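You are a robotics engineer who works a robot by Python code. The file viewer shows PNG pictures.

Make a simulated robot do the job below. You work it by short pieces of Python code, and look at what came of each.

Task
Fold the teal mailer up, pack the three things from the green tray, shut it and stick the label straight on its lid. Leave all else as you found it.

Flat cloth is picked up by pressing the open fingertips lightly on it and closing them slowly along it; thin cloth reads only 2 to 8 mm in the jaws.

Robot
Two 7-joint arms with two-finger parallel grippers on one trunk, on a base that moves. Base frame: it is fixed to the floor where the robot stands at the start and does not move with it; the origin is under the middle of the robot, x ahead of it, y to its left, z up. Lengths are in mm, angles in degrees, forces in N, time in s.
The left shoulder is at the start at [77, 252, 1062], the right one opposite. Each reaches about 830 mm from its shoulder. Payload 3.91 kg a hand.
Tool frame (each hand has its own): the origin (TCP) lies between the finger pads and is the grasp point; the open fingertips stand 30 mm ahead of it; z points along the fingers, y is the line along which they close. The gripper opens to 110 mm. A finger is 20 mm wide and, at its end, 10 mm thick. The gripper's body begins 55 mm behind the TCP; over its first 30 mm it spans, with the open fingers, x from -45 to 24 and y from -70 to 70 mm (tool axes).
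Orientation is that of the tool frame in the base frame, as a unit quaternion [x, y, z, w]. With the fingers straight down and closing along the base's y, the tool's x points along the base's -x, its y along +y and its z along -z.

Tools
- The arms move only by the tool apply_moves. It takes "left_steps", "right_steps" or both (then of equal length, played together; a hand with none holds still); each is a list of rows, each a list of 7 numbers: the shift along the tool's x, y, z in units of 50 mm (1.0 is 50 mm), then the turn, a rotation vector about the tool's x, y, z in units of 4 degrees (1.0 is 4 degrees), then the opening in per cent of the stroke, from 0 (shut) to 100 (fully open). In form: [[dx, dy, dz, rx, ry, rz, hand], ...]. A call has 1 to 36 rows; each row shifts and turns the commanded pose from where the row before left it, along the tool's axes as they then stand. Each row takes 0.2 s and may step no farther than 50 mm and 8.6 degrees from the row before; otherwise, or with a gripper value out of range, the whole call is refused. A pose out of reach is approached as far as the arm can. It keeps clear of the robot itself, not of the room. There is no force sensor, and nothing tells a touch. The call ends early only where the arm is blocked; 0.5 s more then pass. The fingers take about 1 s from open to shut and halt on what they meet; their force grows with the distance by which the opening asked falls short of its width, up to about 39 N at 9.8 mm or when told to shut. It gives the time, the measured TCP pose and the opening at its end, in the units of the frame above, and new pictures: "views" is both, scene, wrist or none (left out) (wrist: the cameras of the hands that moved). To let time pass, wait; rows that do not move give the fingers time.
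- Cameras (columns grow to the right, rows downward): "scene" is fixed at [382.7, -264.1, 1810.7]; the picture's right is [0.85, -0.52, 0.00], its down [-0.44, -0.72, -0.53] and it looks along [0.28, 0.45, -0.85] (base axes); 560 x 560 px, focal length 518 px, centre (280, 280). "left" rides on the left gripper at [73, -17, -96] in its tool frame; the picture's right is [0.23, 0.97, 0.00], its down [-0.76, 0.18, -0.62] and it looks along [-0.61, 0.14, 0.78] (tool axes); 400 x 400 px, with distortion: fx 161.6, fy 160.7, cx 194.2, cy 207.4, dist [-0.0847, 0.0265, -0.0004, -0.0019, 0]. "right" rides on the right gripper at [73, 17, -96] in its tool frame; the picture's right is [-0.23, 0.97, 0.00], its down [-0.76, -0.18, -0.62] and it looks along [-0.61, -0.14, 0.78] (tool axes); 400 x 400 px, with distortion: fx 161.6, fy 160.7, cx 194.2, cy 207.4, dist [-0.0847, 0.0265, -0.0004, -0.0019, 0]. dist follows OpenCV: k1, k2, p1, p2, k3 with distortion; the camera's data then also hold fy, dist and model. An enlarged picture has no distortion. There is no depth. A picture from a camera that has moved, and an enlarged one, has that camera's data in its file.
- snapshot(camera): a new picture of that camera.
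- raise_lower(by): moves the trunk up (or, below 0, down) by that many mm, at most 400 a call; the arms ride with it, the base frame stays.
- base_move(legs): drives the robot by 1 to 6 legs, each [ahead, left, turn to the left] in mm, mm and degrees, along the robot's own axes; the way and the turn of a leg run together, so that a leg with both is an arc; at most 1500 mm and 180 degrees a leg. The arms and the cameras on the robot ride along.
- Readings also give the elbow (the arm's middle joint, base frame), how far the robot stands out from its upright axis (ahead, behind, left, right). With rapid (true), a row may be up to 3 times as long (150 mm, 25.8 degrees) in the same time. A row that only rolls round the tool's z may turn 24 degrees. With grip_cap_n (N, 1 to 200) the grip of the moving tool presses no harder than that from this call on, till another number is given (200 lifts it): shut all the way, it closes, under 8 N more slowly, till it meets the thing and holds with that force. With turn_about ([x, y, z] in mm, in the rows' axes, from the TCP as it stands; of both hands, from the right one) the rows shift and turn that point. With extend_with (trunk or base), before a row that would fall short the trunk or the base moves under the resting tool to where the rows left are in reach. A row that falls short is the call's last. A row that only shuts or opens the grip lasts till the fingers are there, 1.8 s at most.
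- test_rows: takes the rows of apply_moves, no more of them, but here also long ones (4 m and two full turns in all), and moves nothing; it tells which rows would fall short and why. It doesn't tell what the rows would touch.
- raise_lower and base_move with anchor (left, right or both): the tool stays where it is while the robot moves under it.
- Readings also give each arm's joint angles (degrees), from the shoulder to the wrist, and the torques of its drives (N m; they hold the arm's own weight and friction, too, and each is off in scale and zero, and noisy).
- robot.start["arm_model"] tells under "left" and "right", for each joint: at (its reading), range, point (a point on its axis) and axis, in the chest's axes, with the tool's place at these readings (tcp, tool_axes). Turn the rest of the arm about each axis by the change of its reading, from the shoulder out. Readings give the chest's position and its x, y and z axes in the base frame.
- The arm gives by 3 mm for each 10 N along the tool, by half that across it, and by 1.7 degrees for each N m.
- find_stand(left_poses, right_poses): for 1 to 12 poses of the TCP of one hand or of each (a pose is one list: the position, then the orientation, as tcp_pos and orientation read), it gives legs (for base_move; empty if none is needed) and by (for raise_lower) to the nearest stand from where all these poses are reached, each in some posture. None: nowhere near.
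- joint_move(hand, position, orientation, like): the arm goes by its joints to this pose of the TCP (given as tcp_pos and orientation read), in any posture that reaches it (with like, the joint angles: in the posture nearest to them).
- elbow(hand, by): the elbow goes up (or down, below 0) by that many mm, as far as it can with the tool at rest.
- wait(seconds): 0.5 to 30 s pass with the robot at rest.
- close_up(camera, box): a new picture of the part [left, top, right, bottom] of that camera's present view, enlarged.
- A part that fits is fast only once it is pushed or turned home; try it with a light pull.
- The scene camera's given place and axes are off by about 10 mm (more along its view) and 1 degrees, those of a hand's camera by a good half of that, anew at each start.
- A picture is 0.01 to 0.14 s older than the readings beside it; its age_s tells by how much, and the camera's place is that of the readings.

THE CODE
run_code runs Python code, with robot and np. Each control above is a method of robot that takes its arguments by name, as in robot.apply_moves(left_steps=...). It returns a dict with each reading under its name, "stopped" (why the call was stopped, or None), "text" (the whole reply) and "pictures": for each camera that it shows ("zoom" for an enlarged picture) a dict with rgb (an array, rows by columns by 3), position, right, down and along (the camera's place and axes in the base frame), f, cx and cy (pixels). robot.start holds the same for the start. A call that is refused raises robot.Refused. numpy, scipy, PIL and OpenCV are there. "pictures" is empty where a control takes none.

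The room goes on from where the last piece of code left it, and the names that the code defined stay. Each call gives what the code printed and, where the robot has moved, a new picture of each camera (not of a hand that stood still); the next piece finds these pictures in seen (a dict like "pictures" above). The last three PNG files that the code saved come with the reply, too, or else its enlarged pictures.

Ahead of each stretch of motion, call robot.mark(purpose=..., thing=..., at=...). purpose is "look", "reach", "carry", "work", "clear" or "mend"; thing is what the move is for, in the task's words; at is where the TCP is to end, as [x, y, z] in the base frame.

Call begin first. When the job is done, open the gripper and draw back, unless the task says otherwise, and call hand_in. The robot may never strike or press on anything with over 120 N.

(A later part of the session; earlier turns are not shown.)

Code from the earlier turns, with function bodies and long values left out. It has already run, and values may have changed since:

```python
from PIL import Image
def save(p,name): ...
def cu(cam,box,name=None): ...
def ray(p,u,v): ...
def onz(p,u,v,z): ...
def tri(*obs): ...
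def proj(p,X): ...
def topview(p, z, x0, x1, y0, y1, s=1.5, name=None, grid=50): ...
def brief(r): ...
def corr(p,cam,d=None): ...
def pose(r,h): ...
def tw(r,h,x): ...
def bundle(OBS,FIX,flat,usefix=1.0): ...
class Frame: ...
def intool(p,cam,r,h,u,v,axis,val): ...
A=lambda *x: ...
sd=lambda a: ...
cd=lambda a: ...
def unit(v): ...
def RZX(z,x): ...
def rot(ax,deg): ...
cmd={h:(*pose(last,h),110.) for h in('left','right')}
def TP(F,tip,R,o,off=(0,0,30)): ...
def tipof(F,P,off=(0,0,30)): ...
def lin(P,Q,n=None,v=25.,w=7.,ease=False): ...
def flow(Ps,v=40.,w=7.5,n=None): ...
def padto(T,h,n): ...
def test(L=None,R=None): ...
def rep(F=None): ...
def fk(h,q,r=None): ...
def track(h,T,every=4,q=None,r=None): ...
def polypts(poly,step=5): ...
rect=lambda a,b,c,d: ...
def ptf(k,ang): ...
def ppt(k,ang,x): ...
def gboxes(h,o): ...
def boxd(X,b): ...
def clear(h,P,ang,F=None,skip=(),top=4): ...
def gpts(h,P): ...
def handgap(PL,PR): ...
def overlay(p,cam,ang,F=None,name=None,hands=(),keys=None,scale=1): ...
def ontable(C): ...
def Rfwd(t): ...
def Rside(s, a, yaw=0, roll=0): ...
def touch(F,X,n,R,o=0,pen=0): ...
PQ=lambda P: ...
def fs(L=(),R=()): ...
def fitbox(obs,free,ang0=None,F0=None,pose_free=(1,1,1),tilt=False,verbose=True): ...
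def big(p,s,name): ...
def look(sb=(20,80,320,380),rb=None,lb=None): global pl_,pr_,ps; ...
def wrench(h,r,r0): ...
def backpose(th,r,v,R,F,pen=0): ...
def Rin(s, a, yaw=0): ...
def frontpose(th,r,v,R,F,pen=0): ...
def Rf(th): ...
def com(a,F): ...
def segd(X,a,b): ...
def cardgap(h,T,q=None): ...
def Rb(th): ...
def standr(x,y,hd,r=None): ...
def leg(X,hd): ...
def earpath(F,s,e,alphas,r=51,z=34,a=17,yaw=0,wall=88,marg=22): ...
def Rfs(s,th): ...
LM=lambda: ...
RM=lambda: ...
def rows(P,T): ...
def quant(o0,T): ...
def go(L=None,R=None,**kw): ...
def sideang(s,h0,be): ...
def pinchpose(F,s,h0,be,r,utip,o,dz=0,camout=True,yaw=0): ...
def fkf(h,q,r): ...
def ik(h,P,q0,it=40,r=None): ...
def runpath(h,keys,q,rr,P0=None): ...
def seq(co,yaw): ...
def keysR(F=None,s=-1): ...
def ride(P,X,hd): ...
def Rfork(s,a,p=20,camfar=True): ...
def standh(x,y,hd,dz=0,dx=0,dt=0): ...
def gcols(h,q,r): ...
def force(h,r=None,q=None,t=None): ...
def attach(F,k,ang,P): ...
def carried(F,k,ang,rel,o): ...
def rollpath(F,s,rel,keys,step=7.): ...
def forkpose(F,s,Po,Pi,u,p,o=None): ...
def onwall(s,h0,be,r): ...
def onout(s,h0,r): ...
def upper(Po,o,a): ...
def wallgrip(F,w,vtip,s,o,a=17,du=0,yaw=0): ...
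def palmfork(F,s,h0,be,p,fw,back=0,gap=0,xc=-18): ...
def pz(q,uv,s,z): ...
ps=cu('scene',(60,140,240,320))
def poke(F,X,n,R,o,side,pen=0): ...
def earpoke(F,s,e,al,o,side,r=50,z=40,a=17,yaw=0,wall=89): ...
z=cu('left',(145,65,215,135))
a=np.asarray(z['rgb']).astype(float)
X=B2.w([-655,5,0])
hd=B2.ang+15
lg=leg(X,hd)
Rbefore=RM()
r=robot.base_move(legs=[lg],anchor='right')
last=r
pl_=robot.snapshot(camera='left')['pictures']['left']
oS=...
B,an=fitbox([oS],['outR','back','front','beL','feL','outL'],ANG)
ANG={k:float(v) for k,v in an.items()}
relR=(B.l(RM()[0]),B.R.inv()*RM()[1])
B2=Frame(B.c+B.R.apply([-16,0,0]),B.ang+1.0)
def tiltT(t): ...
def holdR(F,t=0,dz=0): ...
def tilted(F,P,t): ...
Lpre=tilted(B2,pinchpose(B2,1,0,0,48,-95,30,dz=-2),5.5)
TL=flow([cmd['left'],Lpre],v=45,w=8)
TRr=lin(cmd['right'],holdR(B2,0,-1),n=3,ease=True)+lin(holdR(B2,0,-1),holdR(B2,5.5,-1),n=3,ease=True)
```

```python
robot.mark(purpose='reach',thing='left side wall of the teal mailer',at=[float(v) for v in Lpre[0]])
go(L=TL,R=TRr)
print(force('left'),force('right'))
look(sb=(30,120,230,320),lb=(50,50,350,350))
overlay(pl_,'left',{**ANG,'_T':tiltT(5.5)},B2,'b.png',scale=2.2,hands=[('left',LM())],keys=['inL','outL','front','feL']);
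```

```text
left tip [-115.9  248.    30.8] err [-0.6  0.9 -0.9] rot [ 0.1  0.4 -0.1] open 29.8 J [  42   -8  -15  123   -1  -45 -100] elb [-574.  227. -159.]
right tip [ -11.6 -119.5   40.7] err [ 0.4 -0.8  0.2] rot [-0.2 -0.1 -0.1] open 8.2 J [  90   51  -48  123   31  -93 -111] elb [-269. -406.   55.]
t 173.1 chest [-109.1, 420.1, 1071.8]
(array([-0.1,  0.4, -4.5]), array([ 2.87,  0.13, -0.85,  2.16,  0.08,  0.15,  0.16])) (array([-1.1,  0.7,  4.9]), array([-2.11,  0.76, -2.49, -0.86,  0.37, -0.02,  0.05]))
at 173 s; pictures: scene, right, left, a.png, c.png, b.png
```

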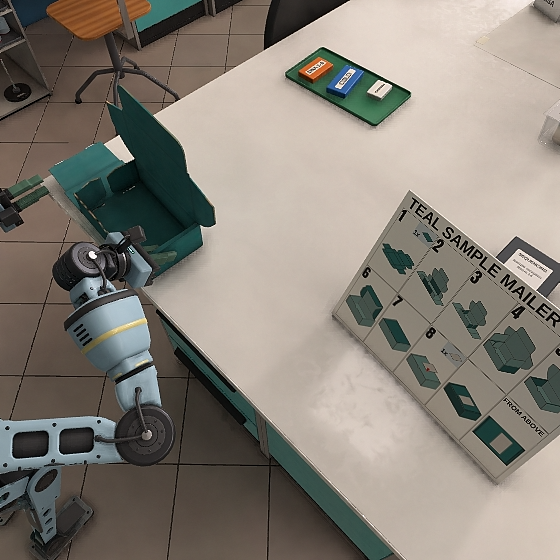

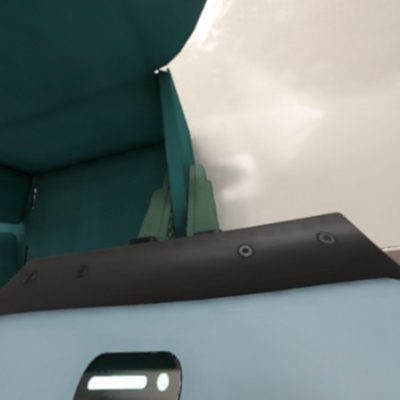

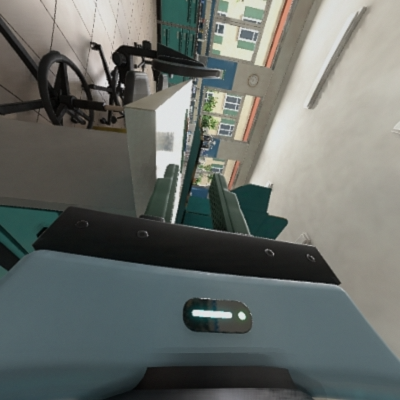

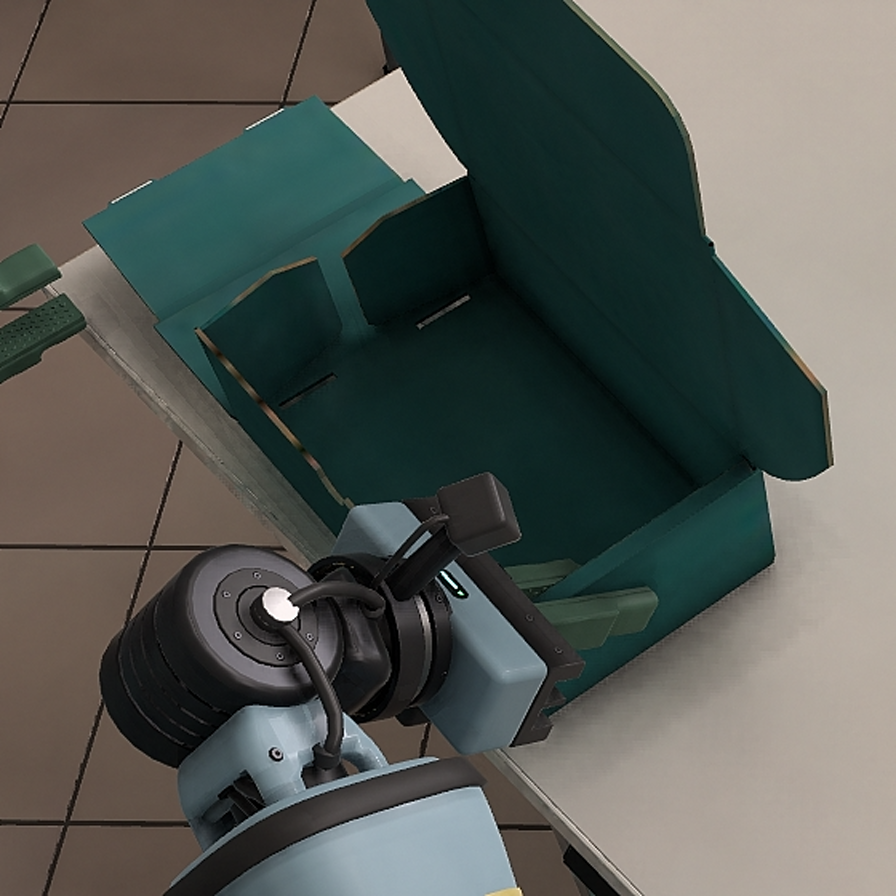

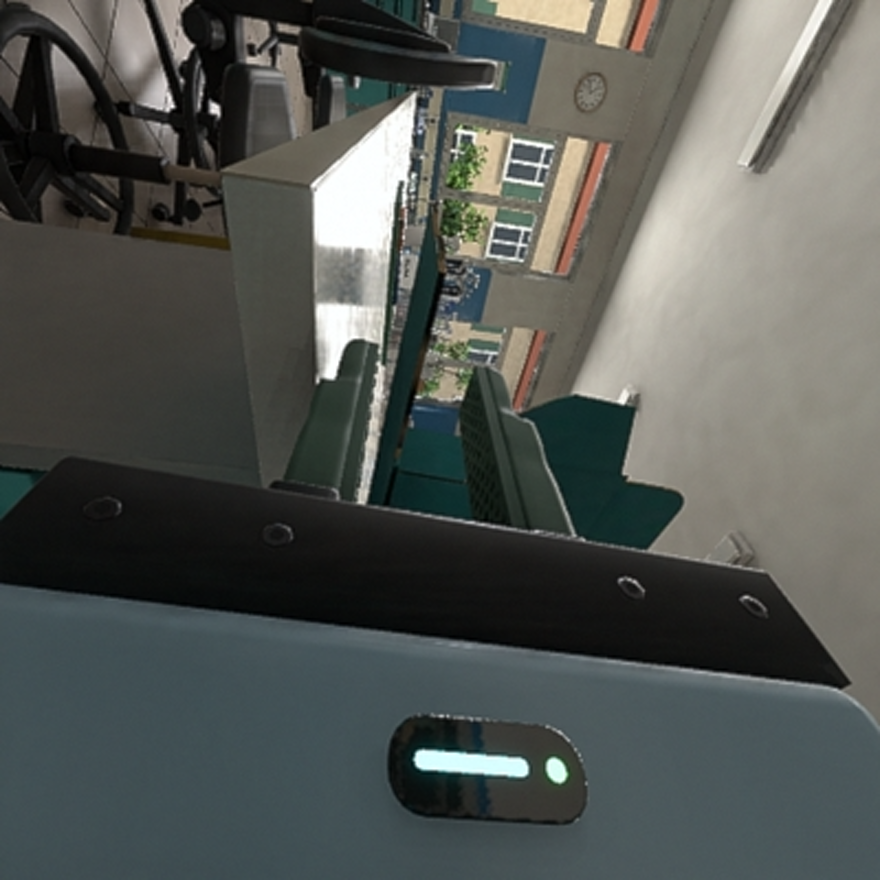

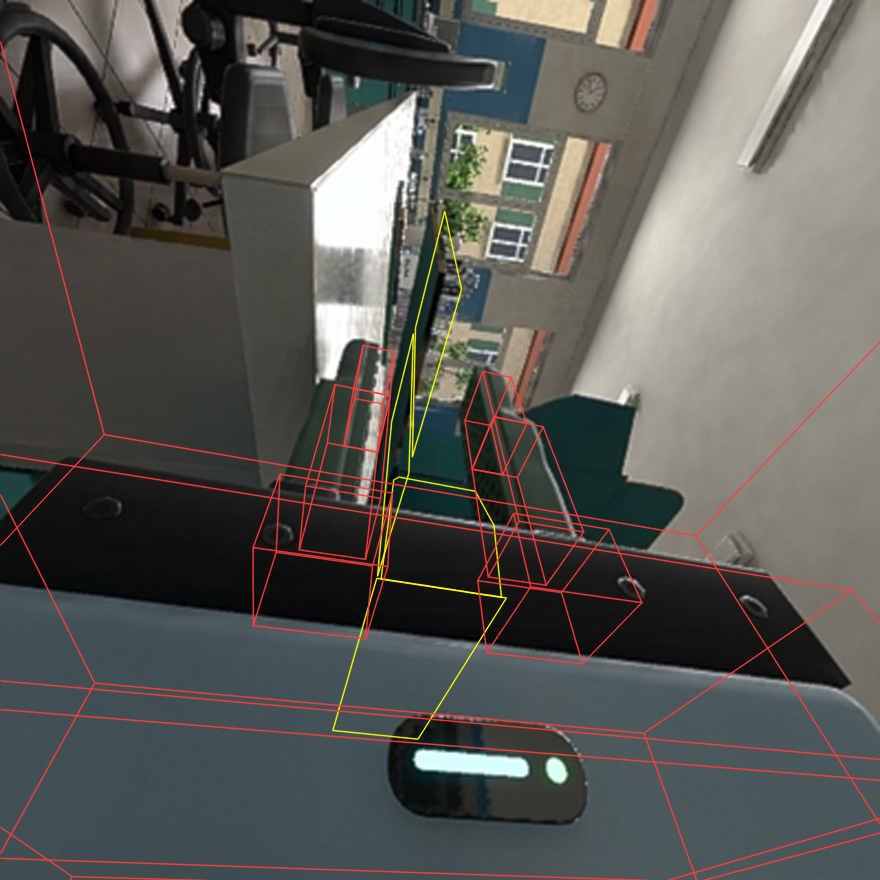

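```python
oS=('scene',ps,1.6,{('outR',76.5,-117.5,-2.5):(775,560),'J':(316,259),'S1':(343,255),'FL':(196,330),'H':(82,223),'U':(316,96),'TR':(708,239),'D':(443,312),'C':(308,389),'Q':(826,392),'I':(155,326),'I2':(412,179),'R':(761,472)})
Ft,at=fitbox([oS],['back','front'],{**ANG,'_T':tiltT(5.2)},F0=B2,tilt=True)
print(B2.l(Ft.w(ppt('base',at,[0,117.5,-1.5]))),tiltT(5.2)[0].apply([0,117.5,-1.5])+tiltT(5.2)[1],Ft.ang-B2.ang)
Lin=tilted(B2,pinchpose(B2,1,0,0,48,-40,16,dz=-2),5.5);Lcl=(Lin[0],Lin[1],0.)
robot.mark(purpose='reach',thing='left side wall of the teal mailer',at=[float(v) for v in Lin[0]])
go(L=lin(cmd['left'],Lin,n=4,ease=True)+[Lcl,Lcl,Lcl])
print(force('left'),force('right'))
look(sb=(30,120,230,320))
```

```text
s ('outR', 76.5, -117.5, -2.5) 0.5; s J 0.9; s S1 0.5; s FL 0.6; s H 0.6; s U 0.5; s TR 1.1; s D 0.5; s C 1.8; s Q 2.2; s I 0.3; s I2 0.8; s R 1.0; 
frame in TF [90.1 27.2  0. ] yaw -1.86 dz,pitch,roll [11.8  0.4  5.2] {'back': 89.3, 'front': 89.6, 'lid': 0.0, 'flR': 0.0, 'flL': 0.7, 'beL': 81.4, 'beR': 90.0, 'outR': 86.8, 'outL': 0.5, 'feL': 76.1, 'feR': 90.0, 'spR': 90.0, 'inR': 90.0}
[  0.73 114.28  21.01] [  0.   116.39  19.93] -0.37831381243740836
left tip [-61.5 247.   32.3] err [-1.1 -1.   0.4] rot [ 0.3  0.  -0.2] open 2.3 J [  50  -10  -14  111   -1  -41 -100] elb [-537.  227. -145.]
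right tip [ -11.6 -119.5   40.7] err [ 0.4 -0.7  0.2] rot [-0.3 -0.1 -0.1] open 8.2 J [  90   51  -48  123   31  -93 -111] elb [-269. -406.   55.]
t 175.2 chest [-109.1, 420.1, 1071.5]
(array([ 1. ,  0.8, -3.4]), array([ 2.18,  0.07, -1.09,  1.84,  0.18,  0.26,  0.15])) (array([-1.8,  0.1,  5.2]), array([-2.38,  0.36, -2.28, -0.97,  0.32, -0.04,  0.06]))
at 175 s; pictures: scene, left, a.png
```

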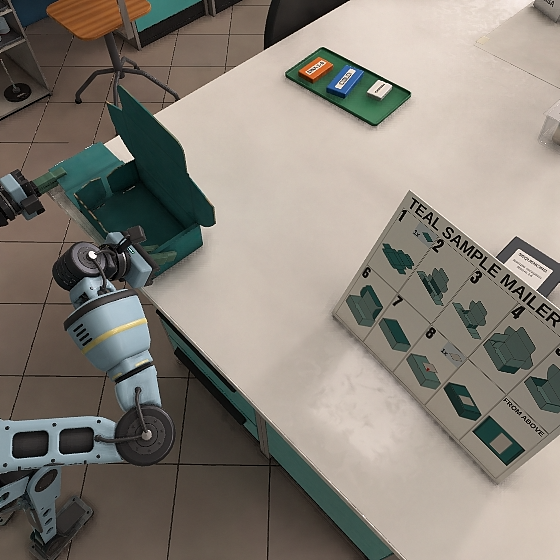

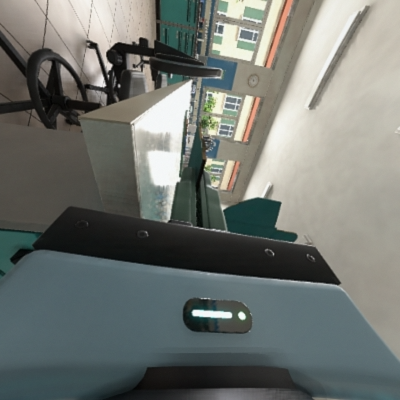

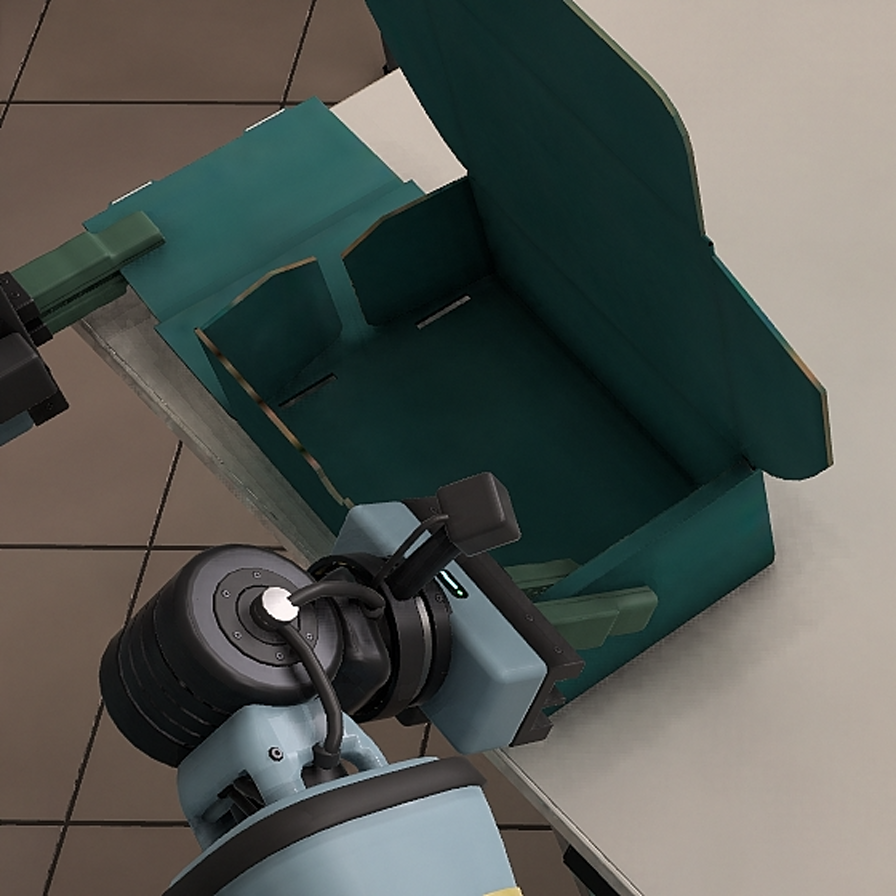

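```python
B2L=Frame(B2.c+B2.R.apply([0.5,-1.7,0]),B2.ang-0.3)
relL=attach(B2L,'inL',{'_T':tiltT(5.3)},(LM()[0],cmd['left'][1]));print(relL[0],relL[1].as_matrix().T.round(3))
relL=(A(relL[0][0],relL[0][1],-1.5),relL[1])
_,hb=rollpath(B2L,1,relL,[(0,0),(8,22),(7,60),(5,100),(5,142)])
tl=np.interp(np.arange(1,len(hb)+1),[0,1,4,5],[5.3,4.6,0.6,0])
TL=[carried(B2L,'inL',{**sideang(1,*v),'_T':tiltT(t)},relL,0) for v,t in zip(hb,tl)]
TRr=[holdR(B2,t*5.5/5.3,-1-(5.3-t)/5.3) for t in tl[:5]]
print(len(TL),test(L=TL,R=TRr))
print([clear('left',P,{**ANG,**sideang(1,*v),'_T':tiltT(t)},B2L,skip=[('tip','inL'),('fing','inL'),('car','inL')],top=1)[0] for P,v,t in list(zip(TL,hb,tl))[::2]])
robot.mark(purpose='work',thing='left side wall of the teal mailer',at=[float(v) for v in TL[-1][0]])
go(L=TL,R=TRr)
B=B2L
print(force('left'),force('right'))
look(sb=(30,120,230,320),lb=(50,50,350,350))
overlay(ps,'scene',{**ANG,**sideang(1,5,142)},B,'b.png',scale=1.6);
T2,hb2=rollpath(B,1,relL,[(5,142),(19,114),(48,82),(88,58)])
print([clear('left',T2[i],{**ANG,**sideang(1,*hb2[i])},skip=[('tip','inL'),('fing','inL'),('car','inL')],top=1)[0] for i in range(0,len(T2),2)],[handgap(P,RM())[0] for P in T2[::3]])
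```

```text
[-72.94 250.87  -1.86] [[-0.01  1.    0.  ]
 [ 0.   -0.    1.  ]
 [ 1.    0.01 -0.  ]]
24 every row is in reach
[(22.1, 'fing-1', 'table'), (19.4, 'fing-1', 'table'), (19.2, 'fing-1', 'table'), (27.8, 'fing-1', 'table'), (36.6, 'fing-1', 'table'), (36.9, 'fing+1', 'spL'), (36.9, 'fing+1', 'spL'), (36.9, 'fing+1', 'spL'), (36.9, 'fing+1', 'spL'), (32.6, 'fing+1', 'outL'), (26.3, 'fing+1', 'outL'), (19.7, 'fing+1', 'outL')]
left tip [-61.3 152.2  37.5] err [-1.  -2.  -0.6] rot [-0.  -0.  -0.4] open 2.3 J [  93   21  -78  109  -23  -67 -156] elb [-428.  423.    6.]
right tip [ -12.6 -115.    39.9] err [-0.5 -0.4  0.8] rot [ 0.1  0.1 -0.4] open 8.2 J [  93   48  -51  122   29  -98 -113] elb [-256. -393.   57.]
t 180.5 chest [-109.0, 419.9, 1071.6]
(array([ 2. , -3.6, -3.7]), array([ 3.89,  2.08, -0.18,  0.19, -0.5 , -0.81,  0.04])) (array([-0.5,  1. ,  5.3]), array([-2.48,  0.57, -2.37, -0.93,  0.55, -0.49, -0.08]))
[(19.8, 'tip+1', 'feL'), (20.6, 'tip+1', 'feL'), (20.6, 'fing+1', 'feL'), (18.6, 'fing+1', 'front'), (13.9, 'fing+1', 'front'), (17.0, 'fing+1', 'front'), (16.2, 'fing+1', 'front')] [132.5, 133.6, 114.9, 91.4, 68.4]
at 181 s; pictures: scene, right, left, a.png, c.png, b.png
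```

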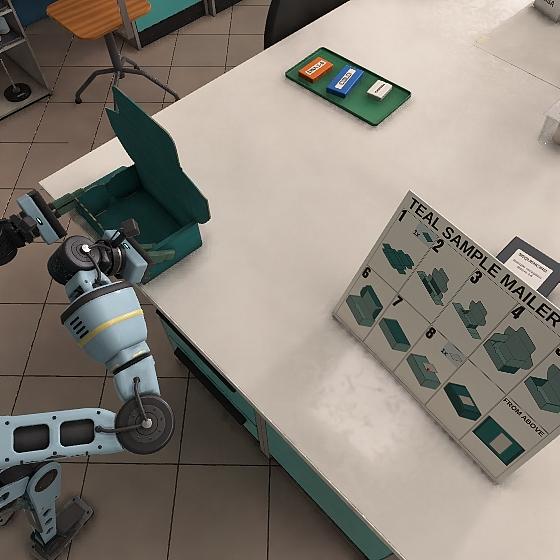

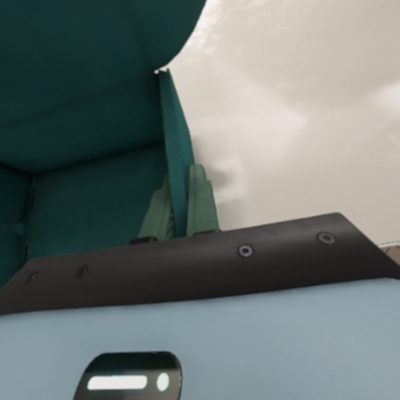

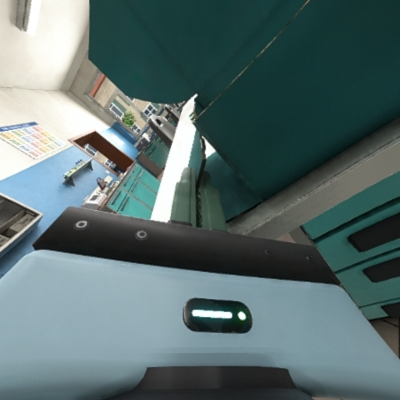

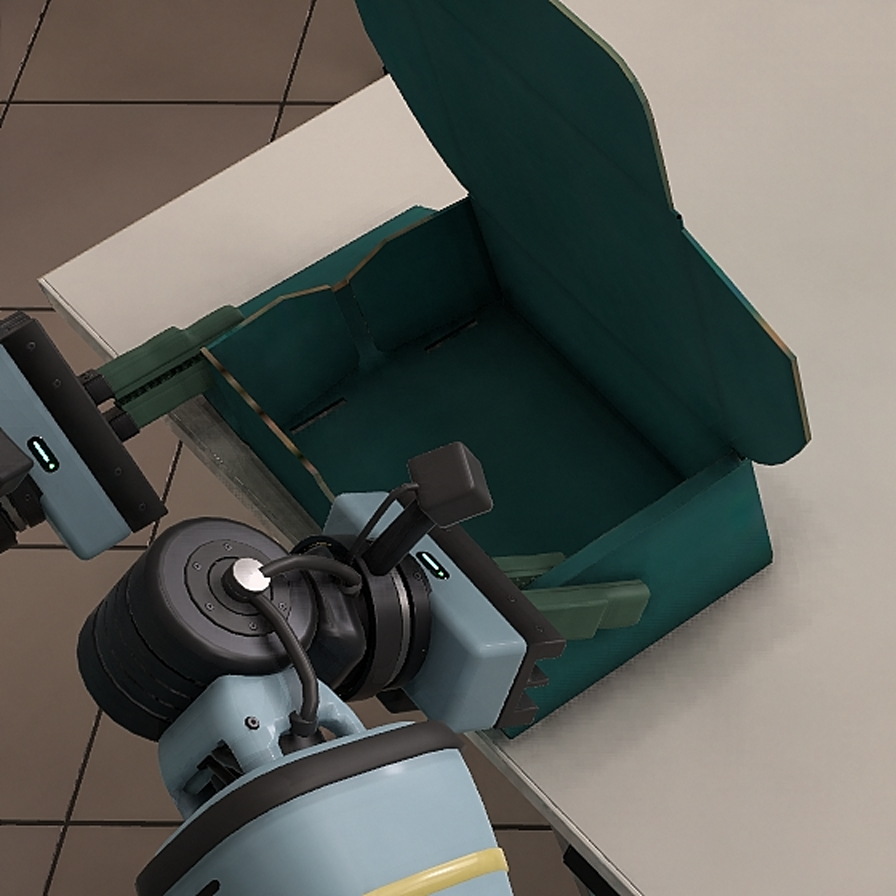

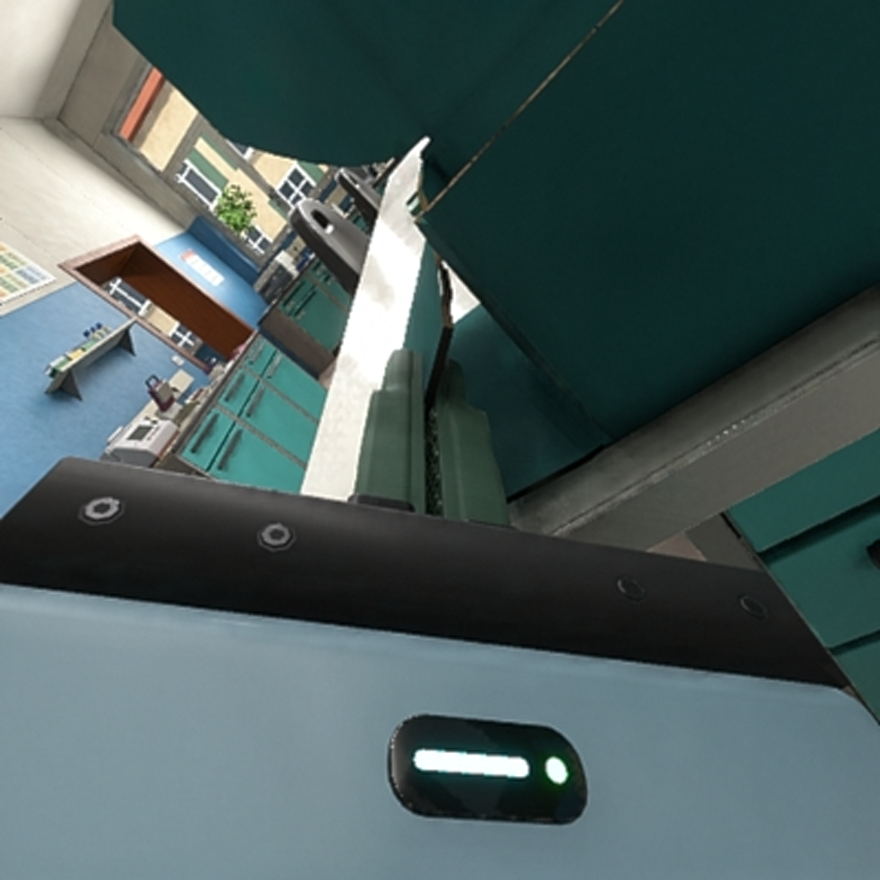

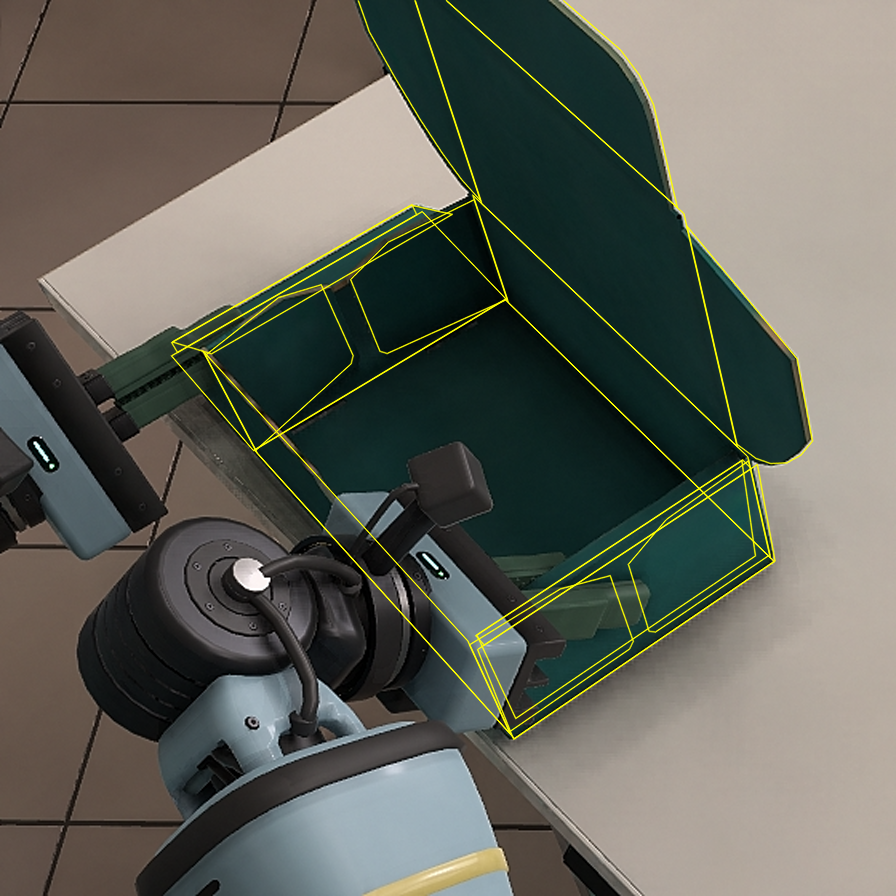

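```python
robot.mark(purpose='work',thing='left side wall of the teal mailer',at=[float(v) for v in T2[-1][0]])
go(L=T2)
print(force('left'),force('right'))
look(sb=(30,120,230,320),lb=(50,50,350,350))
overlay(ps,'scene',{**ANG,**sideang(1,88,58),'feL':90,'beL':90},B,'b.png',scale=1.6);
```

```text
left tip [-43.1  75.7 109.6] err [-0.2 -1.3 -0.3] rot [ 0.3  0.  -0.2] open 2.3 J [ 105    9  -82  106  -13  -78 -157] elb [-356.  372.   62.]
right tip [   1.7 -113.6   39.9] err [-0.4 -0.9  0.7] rot [ 0.1 -0.2  0.2] open 8.2 J [  93   49  -51  122   29  -97 -114] elb [-248. -389.   59.]
t 183.8 chest [-110.4, 420.6, 1072.1]
(array([ 3.2,  0.2, -4.5]), array([ 3.58, -0.7 ,  0.04,  1.64, -0.75,  0.38,  0.25])) (array([-2.1, -0.4,  5.6]), array([-2.63,  0.18, -2.39, -0.85,  0.14,  0.14,  0.11]))
at 184 s; pictures: scene, left, a.png, c.png, b.png
```

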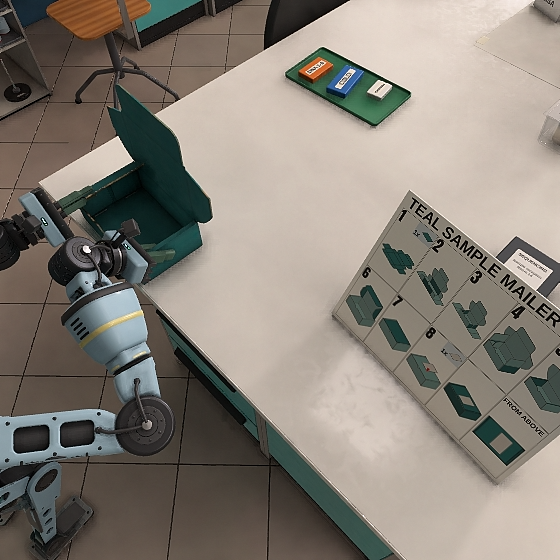

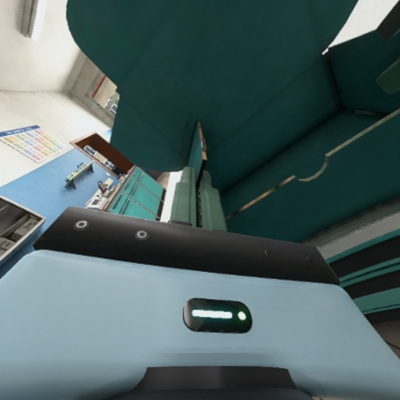

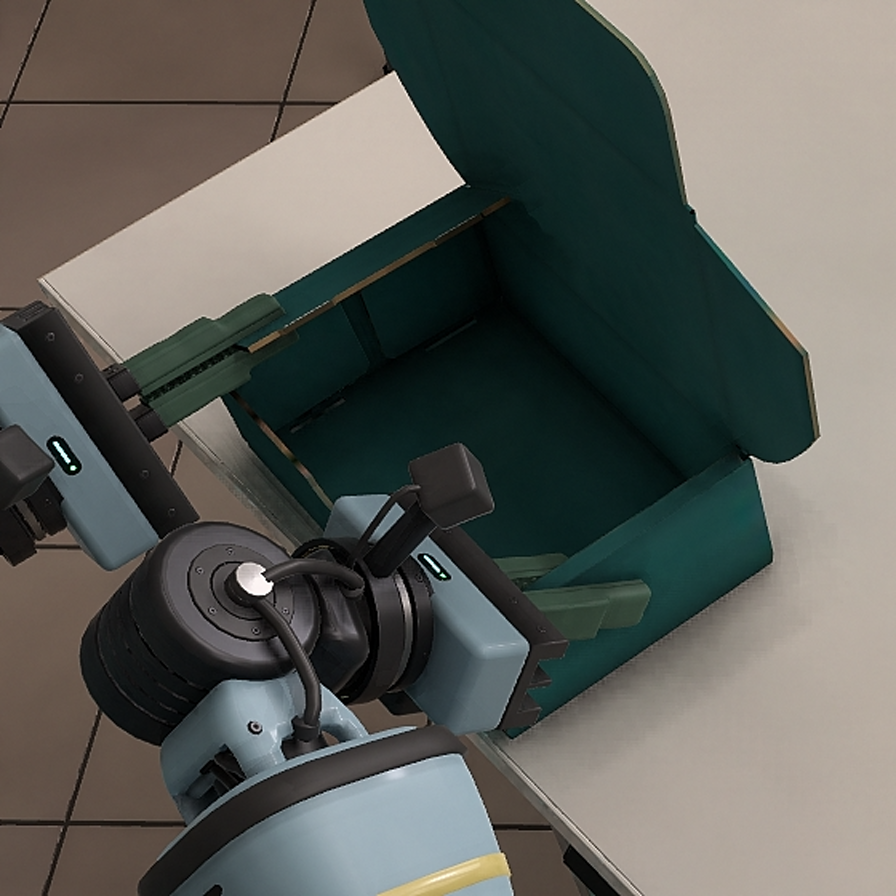

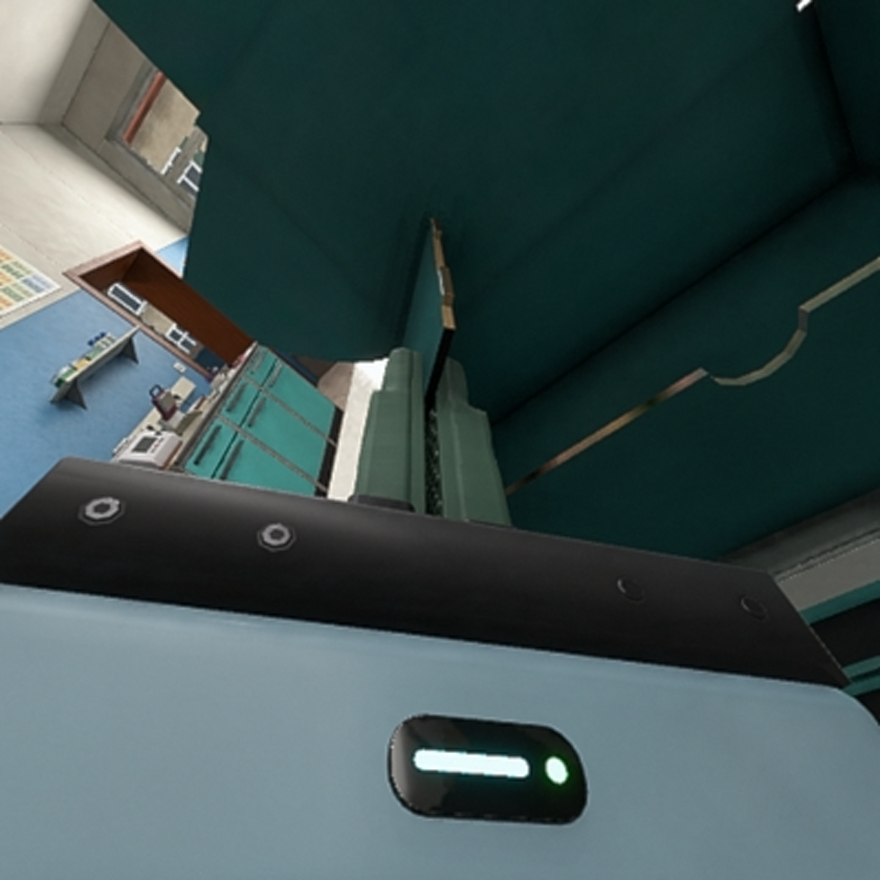

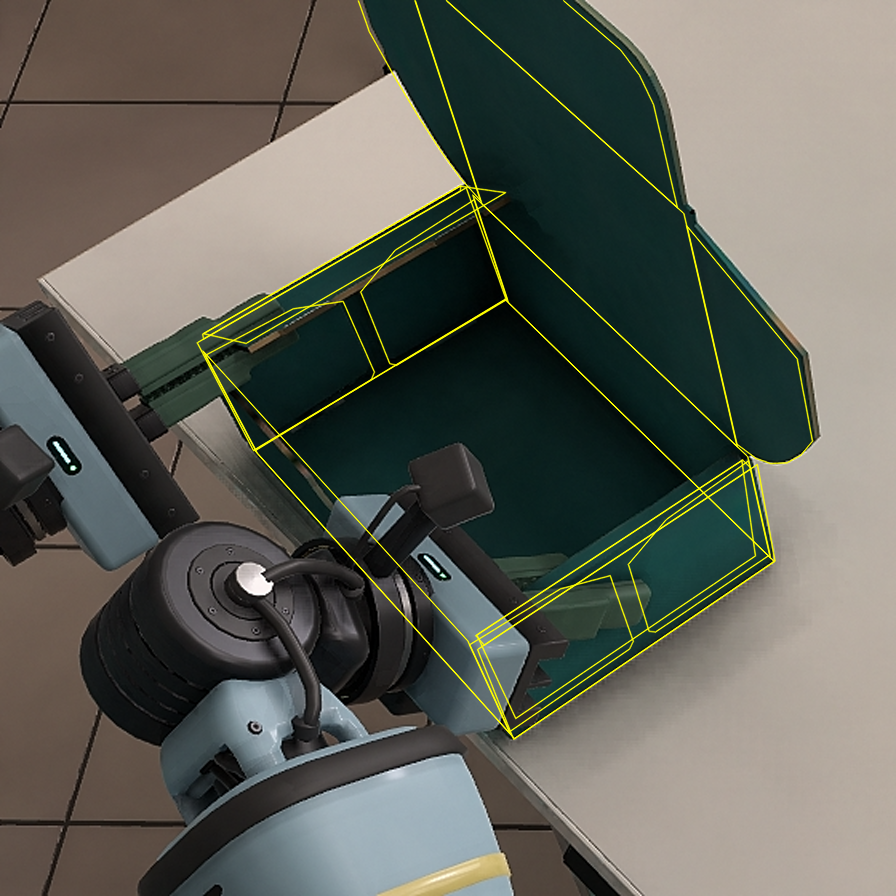

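```python
ANG.update(back=88.3,feL=80,beL=83)
uf=8
Po0=forkpose(B,1,(192,40),upper((192,40),110,32),uf-28,52)
Pa=(cmd['left'][0]+B.R.apply([-12,6,3]),cmd['left'][1],24.)
Prel=(cmd['left'][0]+B.R.apply([-52,24,8]),cmd['left'][1],42.)
Pmid=TP(B,[-104,172,112],Rfork(1,32,70),95)
T=lin(cmd['left'],Pa,n=2)+flow([Pa,Prel,Pmid,Po0],v=45,w=8)
print(len(T),test(L=T))
for st in((35,60),(40,68),(50,55)):
    print(st,[clear('left',P,{**ANG,**sideang(1,*st)},top=1)[0] for P in T[5::2]])
FK=[];ST=[]
for h0,p in((39,46),(55,45),(72,44),(87,42)):
    po=onout(1,h0,46);FK.append(forkpose(B,1,po,upper(po,110,32),uf,p));ST.append((h0,68))
for be,ro,p in((72,43,39),(90,40,36),(105,38,34),(120,37,32),(135,35,30),(150,32,28),(165,29,26),(175,26,25)):
    FK.append(forkpose(B,1,onout(1,89,ro),onwall(1,89,be,48 if be<140 else 78-ro+2),uf,p));ST.append((89,be))
for P,(h0,be) in zip(FK,ST):
    print((h0,round(be)),round(P[2]),tipof(B,P).round(),clear('left',P,{**ANG,'feL':90,'beL':90,**sideang(1,h0,be)},skip=[('tip-1','outL'),('tip-1','beL'),('tip-1','feL')],top=3),handgap(P,RM())[0])
print(test(L=[T[i] for i in range(1,len(T),2)]+FK))
```

```text
23 every row is in reach
(35, 60) [(24.9, 'tip+1', 'front'), (30.3, 'tip+1', 'front'), (30.0, 'tip-1', 'inL'), (29.4, 'tip-1', 'inL'), (30.3, 'tip-1', 'inL'), (32.0, 'tip-1', 'inL'), (33.2, 'tip-1', 'inL'), (33.6, 'tip-1', 'inL'), (5.8, 'tip-1', 'inL')]
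(40, 68) [(24.9, 'tip+1', 'front'), (28.8, 'tip-1', 'inL'), (30.0, 'tip-1', 'inL'), (33.4, 'tip-1', 'inL'), (35.3, 'tip-1', 'inL'), (35.9, 'tip-1', 'inL'), (36.0, 'tip-1', 'inL'), (34.8, 'tip-1', 'outL'), (12.2, 'tip-1', 'spL')]
(50, 55) [(24.9, 'tip+1', 'front'), (28.0, 'tip-1', 'inL'), (30.4, 'tip-1', 'inL'), (34.9, 'tip-1', 'inL'), (37.1, 'tip-1', 'inL'), (38.1, 'tip-1', 'inL'), (36.7, 'tip+1', 'inL'), (34.7, 'tip+1', 'inL'), (6.9, 'tip+1', 'inL')]
(39, 68) 110 [ 15. 131.  77.] [(-11.8, 'body', 'inL'), (-0.5, 'body', 'spL'), (0.5, 'body', 'outL')] 148.0
(55, 68) 110 [ 15. 122.  86.] [(3.0, 'body', 'spL'), (3.3, 'body', 'inL'), (4.5, 'body', 'outL')] 141.2
(72, 68) 110 [ 15. 110.  92.] [(8.9, 'tip+1', 'inL'), (10.1, 'body', 'spL'), (10.2, 'body', 'inL')] 132.1
(87, 68) 110 [15. 98. 95.] [(16.7, 'fing-1', 'outL'), (20.8, 'body', 'inL'), (20.8, 'body', 'spL')] 122.9
(89, 72) 76 [ 16. 100.  75.] [(0.9, 'tip+1', 'inL'), (16.0, 'fing-1', 'outL'), (18.3, 'fing+1', 'inL')] 123.0
(89, 90) 70 [16. 97. 66.] [(1.0, 'tip+1', 'inL'), (14.1, 'fing-1', 'outL'), (16.9, 'fing+1', 'inL')] 116.1
(89, 105) 63 [16. 96. 58.] [(1.0, 'tip+1', 'inL'), (12.0, 'fing-1', 'outL'), (15.3, 'body', 'inL')] 106.7
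(89, 120) 54 [16. 97. 52.] [(1.0, 'tip+1', 'inL'), (9.5, 'fing-1', 'outL'), (13.4, 'fing-1', 'feL')] 98.3
(89, 135) 44 [ 17. 100.  45.] [(1.0, 'tip+1', 'inL'), (7.3, 'fing-1', 'outL'), (10.9, 'fing-1', 'feL')] 93.3
(89, 150) 34 [ 17. 104.  39.] [(0.8, 'tip+1', 'inL'), (5.4, 'fing-1', 'outL'), (7.4, 'fing+1', 'inL')] 92.6
(89, 165) 23 [ 17. 109.  33.] [(0.2, 'tip+1', 'inL'), (1.7, 'fing-1', 'outL'), (3.2, 'fing-1', 'spL')] 87.4
(89, 175) 14 [ 17. 112.  28.] [(-3.3, 'fing-1', 'outL'), (-3.3, 'fing-1', 'spL'), (0.4, 'tip+1', 'inL')] 82.0
every row is in reach
at 184 s; pictures: scene
```

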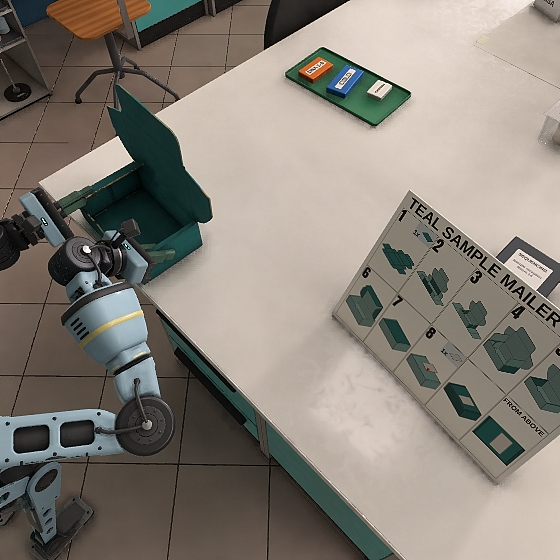

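```python
Po0=forkpose(B,1,(196,42),upper((196,42),110,32),uf-30,52)
T=lin(cmd['left'],Pa,n=2)+flow([Pa,Prel,Pmid,Po0],v=45,w=8)
robot.mark(purpose='reach',thing='left side wall of the teal mailer',at=[float(v) for v in Po0[0]])
go(L=T)
print(force('left'),force('right'))
look(sb=(30,120,230,320),lb=(50,30,350,330))
overlay(ps,'scene',{**ANG,**sideang(1,39,68)},B,'b.png',scale=1.6);
FK=[];ST=[]
for h0,r_,p,u_ in((39,60,48,uf-16),(55,54,46,uf-8),(72,48,44,uf-2),(87,46,42,uf)):
    po=onout(1,h0,r_);FK.append(forkpose(B,1,po,upper(po,110,32),u_,p));ST.append((h0,68))
for be,ro,p,ri in((72,43,39,48),(90,40,36,48),(105,38,34,48),(120,37,32,48),(135,35,30,47),(150,32,28,47),(165,29,26,50),(175,26,25,52.5)):
    FK.append(forkpose(B,1,onout(1,89,ro),onwall(1,89,be,ri),uf,p));ST.append((89,be))
for P,(h0,be) in zip(FK,ST):
    print((h0,round(be)),round(P[2]),tipof(B,P).round(),clear('left',P,{**ANG,'feL':90,'beL':90,**sideang(1,h0,be)},skip=[('tip-1','outL'),('tip-1','beL'),('tip-1','feL')],top=3))
```

```text
left tip [-17.9 173.7  95.4] err [-2.   0.3  2.5] rot [-0.  -0.2 -0.2] open 110.0 J [  85   15  -34   98   50  -60 -117] elb [-409.  403.  -22.]
right tip [   1.4 -113.4   40. ] err [-0.6 -0.5  0.8] rot [ 0.  -0.2 -0.3] open 8.2 J [  93   49  -51  122   29  -97 -114] elb [-246. -390.   58.]
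t 188.8 chest [-108.9, 420.3, 1071.6]
(array([ 3.2, -0.3, -3.5]), array([ 2.99,  0.15, -0.37,  1.82, -0.2 ,  0.13,  0.22])) (array([-1. ,  0.9,  6.5]), array([-3.3 ,  0.8 , -2.78, -0.92,  0.21, -0.12,  0.08]))
(39, 68) 110 [ -1. 142.  86.] [(2.2, 'fing-1', 'spL'), (2.2, 'tip-1', 'spL'), (2.3, 'fing-1', 'outL')]
(55, 68) 110 [  7. 127.  92.] [(7.7, 'fing-1', 'outL'), (9.5, 'fing-1', 'spL'), (9.5, 'tip-1', 'spL')]
(72, 68) 110 [ 13. 111.  94.] [(10.2, 'tip+1', 'inL'), (12.2, 'body', 'spL'), (12.4, 'body', 'inL')]
(87, 68) 110 [15. 98. 95.] [(16.7, 'fing-1', 'outL'), (20.8, 'body', 'inL'), (20.8, 'body', 'spL')]
(89, 72) 76 [ 16. 100.  75.] [(0.9, 'tip+1', 'inL'), (16.0, 'fing-1', 'outL'), (18.3, 'fing+1', 'inL')]
(89, 90) 70 [16. 97. 66.] [(1.0, 'tip+1', 'inL'), (14.1, 'fing-1', 'outL'), (16.9, 'fing+1', 'inL')]
(89, 105) 63 [16. 96. 58.] [(1.0, 'tip+1', 'inL'), (12.0, 'fing-1', 'outL'), (15.3, 'body', 'inL')]
(89, 120) 54 [16. 97. 52.] [(1.0, 'tip+1', 'inL'), (9.5, 'fing-1', 'outL'), (13.4, 'fing-1', 'feL')]
(89, 135) 44 [ 17. 100.  45.] [(0.7, 'tip+1', 'inL'), (7.7, 'fing-1', 'outL'), (10.7, 'fing+1', 'inL')]
(89, 150) 34 [ 17. 105.  39.] [(0.5, 'tip+1', 'inL'), (6.1, 'fing-1', 'outL'), (6.8, 'fing+1', 'inL')]
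(89, 165) 22 [ 17. 109.  33.] [(0.1, 'tip+1', 'inL'), (2.8, 'fing-1', 'outL'), (3.8, 'fing+1', 'inL')]
(89, 175) 14 [ 17. 113.  29.] [(0.1, 'tip+1', 'inL'), (1.2, 'fing+1', 'inL'), (1.3, 'fing-1', 'outL')]
at 189 s; pictures: scene, left, a.png, c.png, b.png
```

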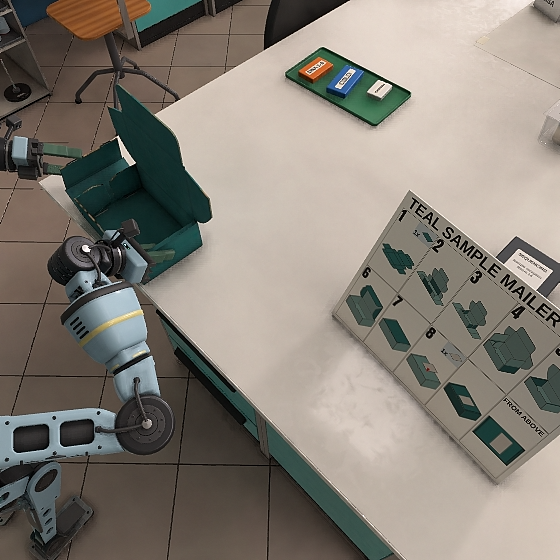

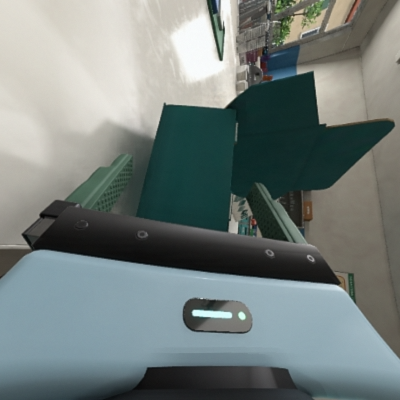

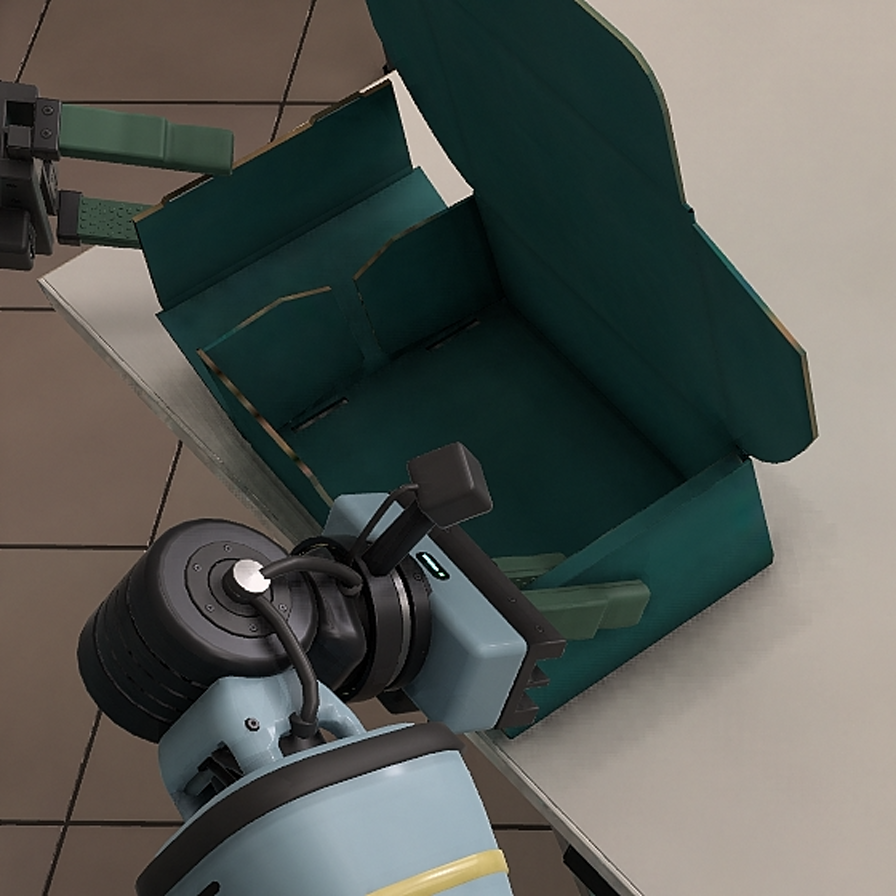

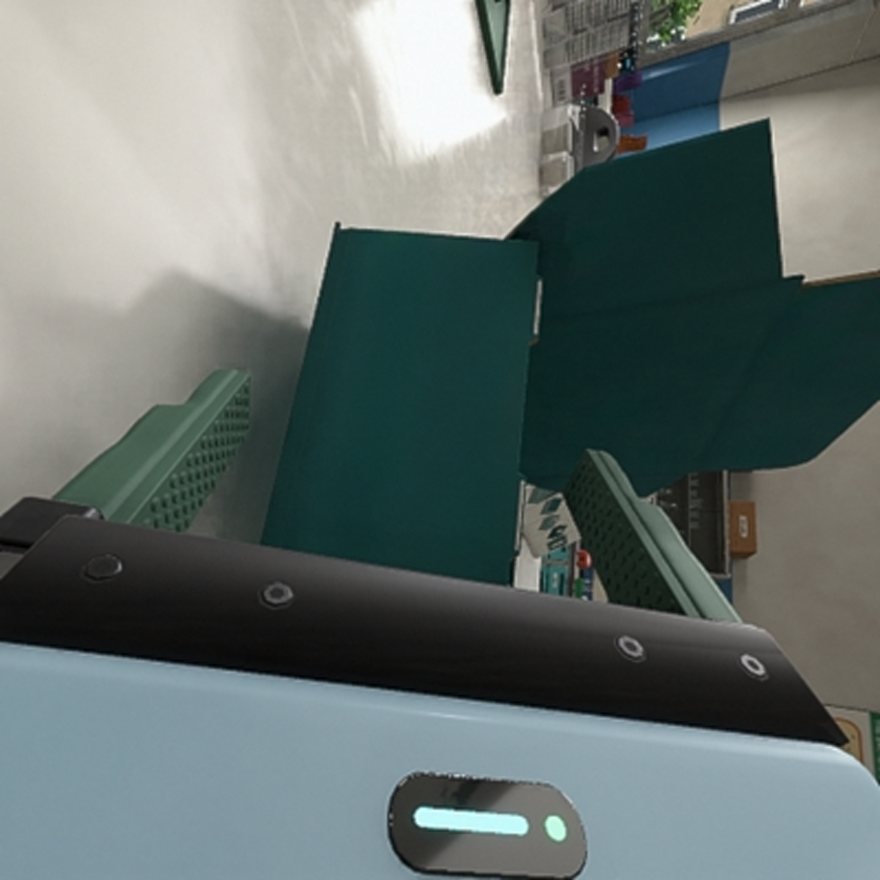

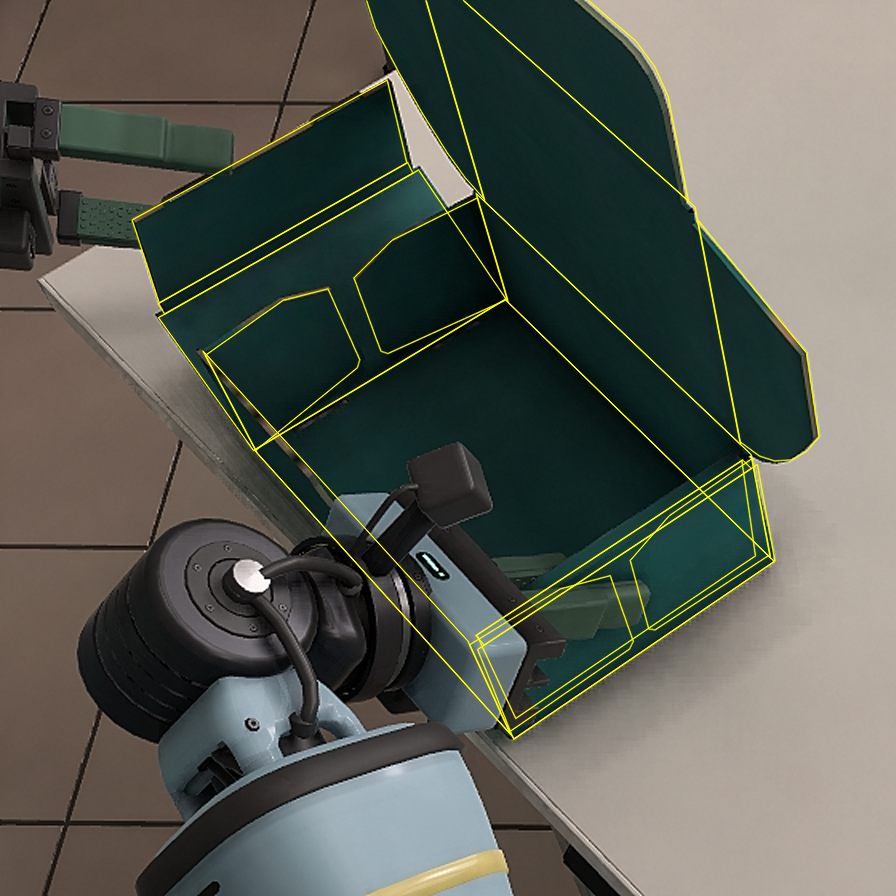

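```python
Pq=forkpose(B,1,(119,22),(109.5,22),uf,25,o=7.5)
T=flow([cmd['left']]+FK[:4],v=18,w=6)+lin(FK[3],FK[4],n=4)+flow(FK[4:]+[Pq],n=14)+[Pq]
print(len(T),test(L=T))
robot.mark(purpose='work',thing='left side wall of the teal mailer',at=[float(v) for v in Pq[0]])
go(L=T)
print(force('left'),force('right'))
look(sb=(70,150,190,270),lb=(100,30,300,230))
pr_=cu('right',(0,140,110,250));big(pr_,2.2,'b.png')
```

```text
26 every row is in reach
left tip [ 16.8 106.1  39.7] err [-0.7 -7.1 13.2] rot [-1.9 -1.  -0.5] open 21.1 J [ 117   -8  -61   54   52  -88 -142] elb [-319.  283.  144.]
right tip [   1.2 -116.8   39.9] err [-0.7 -3.7  0.8] rot [-0.1  0.2 -0.7] open 8.2 J [  93   48  -51  122   29  -98 -114] elb [-245. -389.   57.]
t 194.0 chest [-110.2, 419.6, 1072.2]
(array([ 6.8, -5.4, 18.2]), array([-10.86,   2.99,  -7.6 ,  -3.21,  -0.14,  -3.38,  -0.25])) (array([ 2.5, -1.6,  4.1]), array([-2.32, -0.76, -2.42,  0.79,  0.71,  0.49, -0.06]))
at 194 s; pictures: scene, left, a.png, c.png, b.png
```

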